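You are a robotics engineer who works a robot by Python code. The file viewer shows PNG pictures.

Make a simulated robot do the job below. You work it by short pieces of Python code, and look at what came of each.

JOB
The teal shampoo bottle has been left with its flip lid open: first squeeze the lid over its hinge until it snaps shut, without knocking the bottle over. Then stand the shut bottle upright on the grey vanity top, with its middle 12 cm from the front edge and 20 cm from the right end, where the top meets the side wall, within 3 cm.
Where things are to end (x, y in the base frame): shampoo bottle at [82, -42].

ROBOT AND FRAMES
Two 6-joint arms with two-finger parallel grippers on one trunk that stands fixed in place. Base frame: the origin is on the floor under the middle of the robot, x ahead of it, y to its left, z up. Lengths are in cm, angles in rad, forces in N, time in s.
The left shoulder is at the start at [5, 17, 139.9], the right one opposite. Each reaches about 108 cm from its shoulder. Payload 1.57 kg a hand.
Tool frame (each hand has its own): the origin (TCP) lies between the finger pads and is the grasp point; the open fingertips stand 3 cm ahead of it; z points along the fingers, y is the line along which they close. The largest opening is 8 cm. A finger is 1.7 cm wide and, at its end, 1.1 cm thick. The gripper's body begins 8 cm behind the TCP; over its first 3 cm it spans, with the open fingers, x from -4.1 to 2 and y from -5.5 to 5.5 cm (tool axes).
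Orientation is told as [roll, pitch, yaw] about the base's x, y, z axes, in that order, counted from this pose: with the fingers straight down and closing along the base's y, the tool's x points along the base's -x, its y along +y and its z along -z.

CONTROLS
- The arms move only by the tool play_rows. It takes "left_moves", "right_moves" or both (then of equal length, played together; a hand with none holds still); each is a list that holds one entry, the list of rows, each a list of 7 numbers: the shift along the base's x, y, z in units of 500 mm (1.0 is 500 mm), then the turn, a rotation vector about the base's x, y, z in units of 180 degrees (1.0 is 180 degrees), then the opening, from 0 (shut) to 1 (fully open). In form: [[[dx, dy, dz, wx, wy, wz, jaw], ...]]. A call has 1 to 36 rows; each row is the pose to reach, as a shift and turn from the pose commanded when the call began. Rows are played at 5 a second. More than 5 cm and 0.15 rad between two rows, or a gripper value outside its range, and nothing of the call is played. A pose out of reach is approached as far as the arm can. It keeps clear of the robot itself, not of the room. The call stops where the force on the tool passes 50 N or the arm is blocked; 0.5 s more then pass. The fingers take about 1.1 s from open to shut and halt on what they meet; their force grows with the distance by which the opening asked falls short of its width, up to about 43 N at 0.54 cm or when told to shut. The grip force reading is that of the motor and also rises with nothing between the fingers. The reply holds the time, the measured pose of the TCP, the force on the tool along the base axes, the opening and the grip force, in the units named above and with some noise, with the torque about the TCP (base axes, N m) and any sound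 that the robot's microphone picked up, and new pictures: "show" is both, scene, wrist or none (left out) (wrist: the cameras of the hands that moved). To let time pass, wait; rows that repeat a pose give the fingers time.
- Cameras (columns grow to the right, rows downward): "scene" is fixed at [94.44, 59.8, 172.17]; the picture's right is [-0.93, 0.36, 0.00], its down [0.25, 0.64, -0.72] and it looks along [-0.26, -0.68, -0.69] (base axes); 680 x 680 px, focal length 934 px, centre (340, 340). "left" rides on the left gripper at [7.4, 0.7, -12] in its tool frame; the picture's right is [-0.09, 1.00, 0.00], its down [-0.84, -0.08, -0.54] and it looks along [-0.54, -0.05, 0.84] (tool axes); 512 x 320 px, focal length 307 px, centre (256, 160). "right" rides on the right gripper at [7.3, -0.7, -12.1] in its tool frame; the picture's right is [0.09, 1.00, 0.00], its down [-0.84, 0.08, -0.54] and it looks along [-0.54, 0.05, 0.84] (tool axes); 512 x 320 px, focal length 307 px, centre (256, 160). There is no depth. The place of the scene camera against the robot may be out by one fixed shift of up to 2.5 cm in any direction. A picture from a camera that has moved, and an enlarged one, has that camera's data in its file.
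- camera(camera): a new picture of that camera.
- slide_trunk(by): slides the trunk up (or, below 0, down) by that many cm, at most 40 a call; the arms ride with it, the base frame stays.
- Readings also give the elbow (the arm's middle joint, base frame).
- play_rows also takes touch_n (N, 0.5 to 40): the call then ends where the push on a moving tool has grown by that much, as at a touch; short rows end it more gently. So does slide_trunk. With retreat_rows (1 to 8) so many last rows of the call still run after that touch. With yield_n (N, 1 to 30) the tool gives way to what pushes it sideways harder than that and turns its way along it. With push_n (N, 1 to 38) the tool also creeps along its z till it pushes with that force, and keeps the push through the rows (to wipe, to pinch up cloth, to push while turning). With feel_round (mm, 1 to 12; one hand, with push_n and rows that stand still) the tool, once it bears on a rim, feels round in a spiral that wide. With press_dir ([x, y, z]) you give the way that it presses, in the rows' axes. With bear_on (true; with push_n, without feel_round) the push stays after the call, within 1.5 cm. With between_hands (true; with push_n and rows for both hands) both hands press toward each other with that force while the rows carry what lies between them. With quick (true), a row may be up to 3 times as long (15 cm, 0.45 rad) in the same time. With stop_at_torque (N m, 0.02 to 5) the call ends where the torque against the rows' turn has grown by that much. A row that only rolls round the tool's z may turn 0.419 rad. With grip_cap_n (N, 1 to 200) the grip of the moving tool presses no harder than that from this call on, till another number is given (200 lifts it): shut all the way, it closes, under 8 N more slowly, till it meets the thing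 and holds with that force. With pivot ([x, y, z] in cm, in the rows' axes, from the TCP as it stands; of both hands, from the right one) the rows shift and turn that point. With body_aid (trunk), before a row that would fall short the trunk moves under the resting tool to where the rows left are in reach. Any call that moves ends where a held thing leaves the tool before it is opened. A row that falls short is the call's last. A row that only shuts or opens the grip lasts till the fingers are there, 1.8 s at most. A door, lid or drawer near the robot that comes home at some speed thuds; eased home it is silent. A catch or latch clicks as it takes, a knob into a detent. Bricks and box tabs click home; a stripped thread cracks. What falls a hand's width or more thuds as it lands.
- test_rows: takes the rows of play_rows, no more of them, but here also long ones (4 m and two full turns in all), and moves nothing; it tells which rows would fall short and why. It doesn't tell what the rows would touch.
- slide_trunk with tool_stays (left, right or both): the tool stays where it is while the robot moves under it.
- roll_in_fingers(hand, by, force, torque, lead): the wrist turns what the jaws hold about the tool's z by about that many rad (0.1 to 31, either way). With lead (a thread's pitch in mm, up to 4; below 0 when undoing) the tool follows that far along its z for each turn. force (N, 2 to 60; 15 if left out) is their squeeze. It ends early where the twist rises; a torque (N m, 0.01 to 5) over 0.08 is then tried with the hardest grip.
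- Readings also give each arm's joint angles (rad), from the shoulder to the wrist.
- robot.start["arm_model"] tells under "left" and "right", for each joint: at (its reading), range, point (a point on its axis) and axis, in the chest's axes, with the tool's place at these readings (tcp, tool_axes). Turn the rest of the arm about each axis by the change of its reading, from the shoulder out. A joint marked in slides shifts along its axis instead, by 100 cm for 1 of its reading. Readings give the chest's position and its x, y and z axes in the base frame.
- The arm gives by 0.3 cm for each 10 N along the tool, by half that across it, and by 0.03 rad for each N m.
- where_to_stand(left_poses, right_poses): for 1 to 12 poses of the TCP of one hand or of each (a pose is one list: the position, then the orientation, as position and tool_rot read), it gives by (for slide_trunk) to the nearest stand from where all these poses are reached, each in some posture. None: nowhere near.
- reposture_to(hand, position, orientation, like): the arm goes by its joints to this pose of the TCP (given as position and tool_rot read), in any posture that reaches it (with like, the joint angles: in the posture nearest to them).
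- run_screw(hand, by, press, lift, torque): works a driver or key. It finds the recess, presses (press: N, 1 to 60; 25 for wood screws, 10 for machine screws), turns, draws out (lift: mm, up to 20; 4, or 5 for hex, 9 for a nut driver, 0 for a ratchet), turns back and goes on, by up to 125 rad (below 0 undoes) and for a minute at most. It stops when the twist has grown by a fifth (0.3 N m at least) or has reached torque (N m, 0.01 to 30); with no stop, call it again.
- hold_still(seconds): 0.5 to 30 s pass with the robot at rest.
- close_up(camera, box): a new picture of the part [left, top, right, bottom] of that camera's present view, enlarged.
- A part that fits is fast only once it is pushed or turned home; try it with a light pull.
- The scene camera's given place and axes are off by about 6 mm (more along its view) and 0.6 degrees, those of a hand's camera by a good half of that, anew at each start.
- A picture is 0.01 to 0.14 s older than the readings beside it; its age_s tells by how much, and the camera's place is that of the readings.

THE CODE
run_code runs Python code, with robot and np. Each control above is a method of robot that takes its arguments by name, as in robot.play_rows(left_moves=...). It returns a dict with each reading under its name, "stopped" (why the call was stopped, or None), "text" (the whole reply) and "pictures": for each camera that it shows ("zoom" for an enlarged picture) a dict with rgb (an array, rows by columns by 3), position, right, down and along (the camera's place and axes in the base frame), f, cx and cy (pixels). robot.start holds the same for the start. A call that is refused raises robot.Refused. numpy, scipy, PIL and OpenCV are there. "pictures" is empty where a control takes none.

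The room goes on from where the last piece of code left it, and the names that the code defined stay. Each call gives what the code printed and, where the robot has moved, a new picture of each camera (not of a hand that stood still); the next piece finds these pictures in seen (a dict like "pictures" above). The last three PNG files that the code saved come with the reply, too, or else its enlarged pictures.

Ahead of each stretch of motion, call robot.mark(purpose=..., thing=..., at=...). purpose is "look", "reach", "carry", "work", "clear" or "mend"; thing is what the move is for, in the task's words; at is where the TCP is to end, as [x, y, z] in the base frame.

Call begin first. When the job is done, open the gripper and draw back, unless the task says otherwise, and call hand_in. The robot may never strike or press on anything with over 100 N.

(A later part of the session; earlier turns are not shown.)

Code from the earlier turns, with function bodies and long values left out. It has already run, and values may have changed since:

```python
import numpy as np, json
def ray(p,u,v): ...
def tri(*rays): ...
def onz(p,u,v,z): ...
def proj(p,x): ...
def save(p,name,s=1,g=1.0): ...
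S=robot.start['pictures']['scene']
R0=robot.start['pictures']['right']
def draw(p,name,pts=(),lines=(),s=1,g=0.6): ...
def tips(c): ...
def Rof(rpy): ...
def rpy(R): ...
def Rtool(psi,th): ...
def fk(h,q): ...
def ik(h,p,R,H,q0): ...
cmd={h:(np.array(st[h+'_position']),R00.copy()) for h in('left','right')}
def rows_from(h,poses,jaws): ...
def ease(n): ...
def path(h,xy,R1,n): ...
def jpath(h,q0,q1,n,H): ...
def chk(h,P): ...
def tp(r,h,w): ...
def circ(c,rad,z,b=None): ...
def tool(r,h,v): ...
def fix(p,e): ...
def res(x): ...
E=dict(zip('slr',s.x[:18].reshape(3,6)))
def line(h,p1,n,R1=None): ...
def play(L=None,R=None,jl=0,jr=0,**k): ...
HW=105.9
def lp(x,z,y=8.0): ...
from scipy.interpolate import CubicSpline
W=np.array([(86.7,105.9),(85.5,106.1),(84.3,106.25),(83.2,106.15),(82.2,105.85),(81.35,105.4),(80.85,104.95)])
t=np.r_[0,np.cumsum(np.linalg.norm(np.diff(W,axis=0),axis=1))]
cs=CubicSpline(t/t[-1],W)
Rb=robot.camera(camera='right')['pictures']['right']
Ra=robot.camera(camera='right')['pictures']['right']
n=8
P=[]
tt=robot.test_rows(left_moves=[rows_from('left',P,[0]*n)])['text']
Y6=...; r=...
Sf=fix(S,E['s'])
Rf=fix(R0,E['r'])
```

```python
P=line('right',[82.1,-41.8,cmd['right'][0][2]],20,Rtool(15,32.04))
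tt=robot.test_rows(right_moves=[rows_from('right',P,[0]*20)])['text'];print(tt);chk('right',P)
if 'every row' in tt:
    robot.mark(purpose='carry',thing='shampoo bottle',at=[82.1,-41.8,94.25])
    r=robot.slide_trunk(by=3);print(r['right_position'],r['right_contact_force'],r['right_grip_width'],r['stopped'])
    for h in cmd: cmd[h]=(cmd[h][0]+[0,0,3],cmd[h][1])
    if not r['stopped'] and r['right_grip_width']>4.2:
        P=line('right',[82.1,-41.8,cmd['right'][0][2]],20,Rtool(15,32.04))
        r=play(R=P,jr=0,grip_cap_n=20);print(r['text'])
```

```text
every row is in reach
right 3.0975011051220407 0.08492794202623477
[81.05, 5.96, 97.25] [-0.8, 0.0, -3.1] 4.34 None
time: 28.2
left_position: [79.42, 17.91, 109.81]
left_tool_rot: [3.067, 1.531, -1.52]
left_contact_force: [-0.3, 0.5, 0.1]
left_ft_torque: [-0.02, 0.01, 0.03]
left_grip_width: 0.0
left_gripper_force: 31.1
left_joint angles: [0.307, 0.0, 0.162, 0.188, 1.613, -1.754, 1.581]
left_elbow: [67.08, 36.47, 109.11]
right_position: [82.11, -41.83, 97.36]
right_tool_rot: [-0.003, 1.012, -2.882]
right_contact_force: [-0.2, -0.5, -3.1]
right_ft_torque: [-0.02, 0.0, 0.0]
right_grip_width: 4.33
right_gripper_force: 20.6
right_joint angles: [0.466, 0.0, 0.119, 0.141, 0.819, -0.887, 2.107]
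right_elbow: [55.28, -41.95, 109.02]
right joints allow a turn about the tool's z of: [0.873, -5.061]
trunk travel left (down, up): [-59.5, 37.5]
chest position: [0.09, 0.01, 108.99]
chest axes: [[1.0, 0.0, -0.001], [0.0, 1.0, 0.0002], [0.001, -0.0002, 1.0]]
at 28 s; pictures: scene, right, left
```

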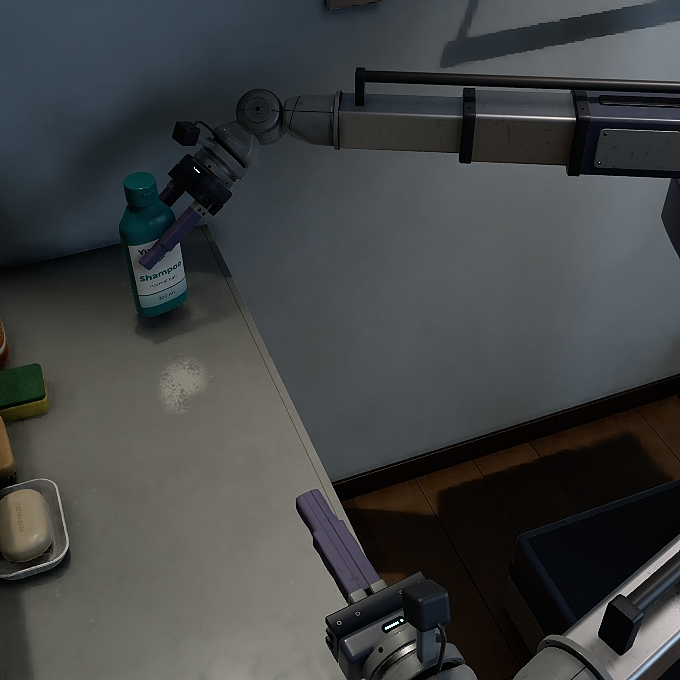

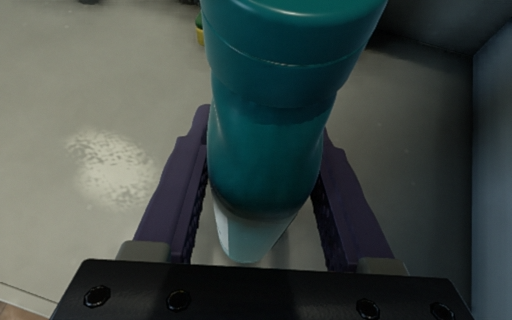

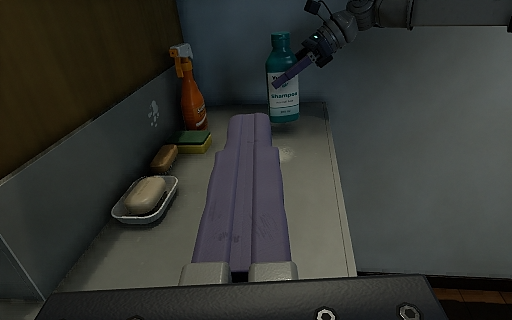

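```python
robot.mark(purpose='carry',thing='shampoo bottle',at=[82.1,-41.8,94.2])
r=robot.slide_trunk(by=-3.25,touch_n=3);print(r['text'])
```

```text
time: 30.9
left_position: [79.42, 17.86, 106.73]
left_tool_rot: [3.064, 1.53, -1.528]
left_contact_force: [0.6, 1.4, -0.3]
left_ft_torque: [0.01, -0.01, -0.01]
left_grip_width: 0.0
left_gripper_force: 31.4
left_joint angles: [0.307, 0.0, 0.164, 0.188, 1.611, -1.754, 1.58]
left_elbow: [67.07, 36.57, 106.04]
right_position: [82.16, -41.81, 94.28]
right_tool_rot: [-0.003, 1.012, -2.88]
right_contact_force: [0.1, -0.1, -2.9]
right_ft_torque: [0.0, 0.04, 0.0]
right_grip_width: 4.33
right_gripper_force: 21.2
right_joint angles: [0.466, 0.0, 0.119, 0.141, 0.819, -0.887, 2.107]
right_elbow: [55.09, -42.12, 106.22]
trunk travel left (down, up): [-56.5, 40.5]
chest position: [0.17, -0.1, 105.9]
chest axes: [[1.0, 0.0, -0.001], [0.0, 1.0, 0.0003], [0.001, -0.0003, 1.0]]
stopped: the force on the tool changed by as much as was asked; the commanded pose is now the measured one
at 31 s; pictures: scene, right, left
```

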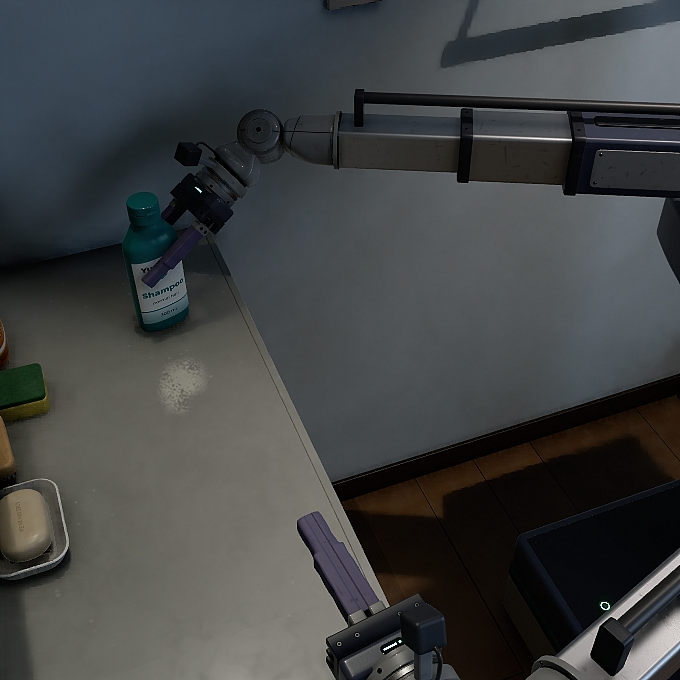

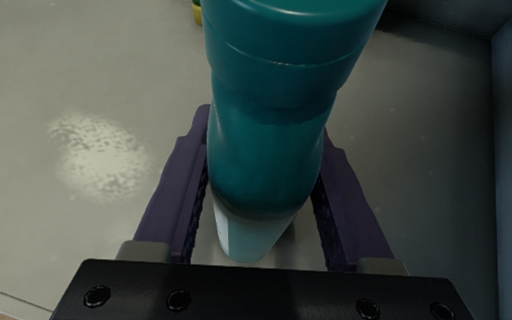

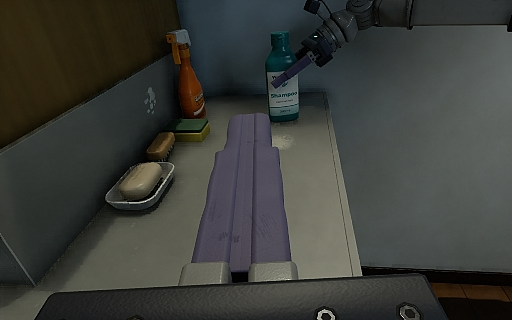

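```python
cmd['right']=(np.array(r['right_position']),Rof(r['right_tool_rot']))
u=np.array([np.cos(np.radians(14)),np.sin(np.radians(14)),0])
end=cmd['right'][0]-13*u
P=[cmd['right']]*3+line('right',end,9)
J=[0.65,0.8,0.95]+[1]*9
tt=robot.test_rows(right_moves=[rows_from('right',P,J)])['text'];print(tt)
if 'every row' in tt:
    robot.mark(purpose='clear',thing='shampoo bottle',at=end.tolist())
    r=play(R=[cmd['right']],jr=0.9);print(r['right_grip_width'],r['stopped'])
    if r['right_grip_width']>6.5:
        r=play(R=line('right',end,9),jr=1);print(r['text'])
Y7=robot.close_up(camera='scene',box=[70,175,250,355])['pictures']['zoom']
Y8=robot.close_up(camera='left',box=[200,22,370,128])['pictures']['zoom']
draw(fix(Y7,E['s']),'a.png',[np.array([82,-42,103.5]),np.array([82,-42,83])]);draw(fix(Y8,E['l']),'b.png',[np.array([82,-42,103.5]),np.array([82,-42,83])],s=2)
```

```text
every row is in reach
7.26 None
time: 34.3
left_position: [79.37, 17.88, 106.77]
left_tool_rot: [3.073, 1.53, -1.515]
left_contact_force: [-0.3, 0.2, -0.6]
left_ft_torque: [-0.01, 0.0, 0.0]
left_grip_width: 0.0
left_gripper_force: 31.2
left_joint angles: [0.307, 0.0, 0.164, 0.188, 1.611, -1.754, 1.58]
left_elbow: [67.07, 36.57, 106.04]
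right_position: [69.68, -44.82, 94.32]
right_tool_rot: [-0.005, 1.011, -2.883]
right_contact_force: [0.5, 0.7, 0.1]
right_ft_torque: [0.01, 0.0, -0.02]
right_grip_width: 7.98
right_gripper_force: 0.0
right_joint angles: [0.613, 0.0, 0.073, 0.096, 0.89, -0.998, 1.988]
right_elbow: [43.24, -43.84, 105.99]
right joints allow a turn about the tool's z of: [0.873, -4.887]
trunk travel left (down, up): [-56.5, 40.5]
chest position: [0.14, -0.02, 106.01]
chest axes: [[1.0, 0.0, -0.0006], [0.0, 1.0, 0.0001], [0.0006, -0.0001, 1.0]]
at 34 s; pictures: scene, right, a.png, b.png
```

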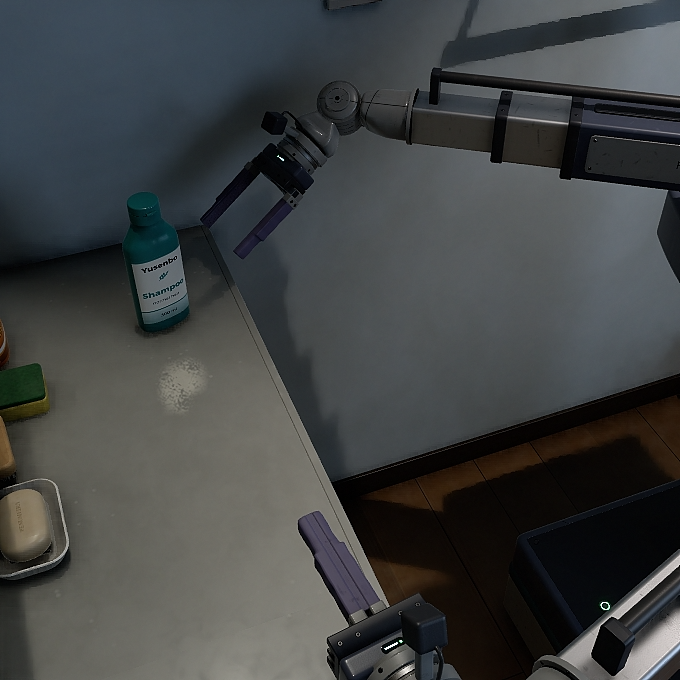

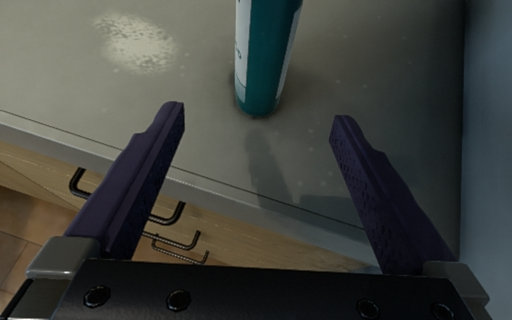

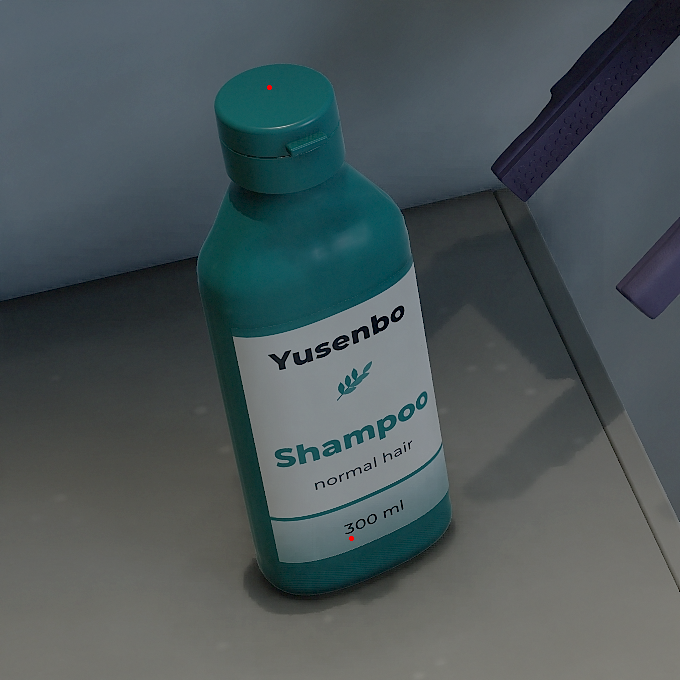

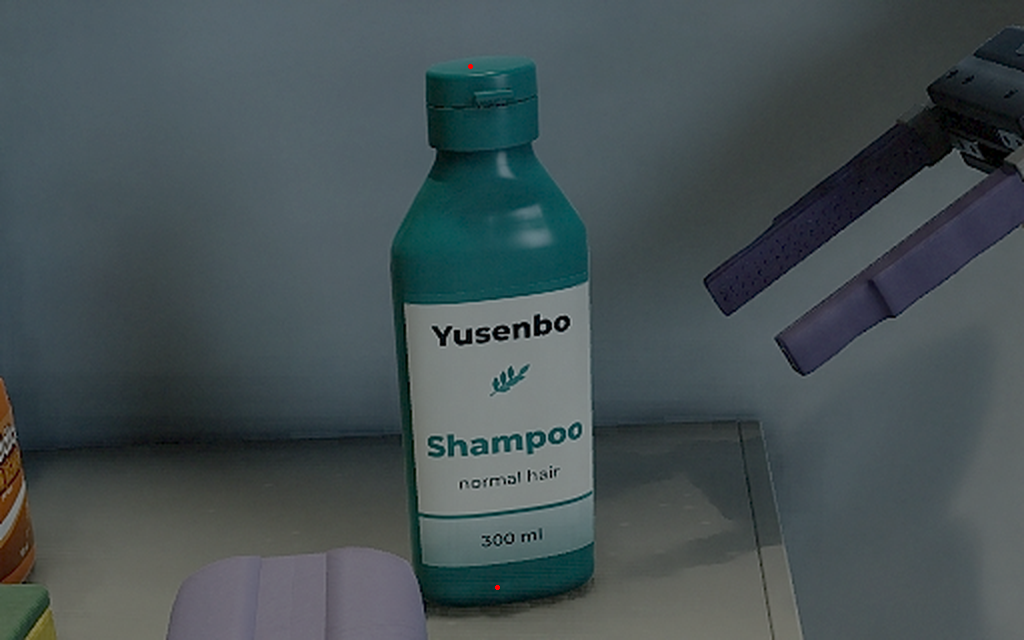

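Request:
hand_in()

```text
Handed in.
```

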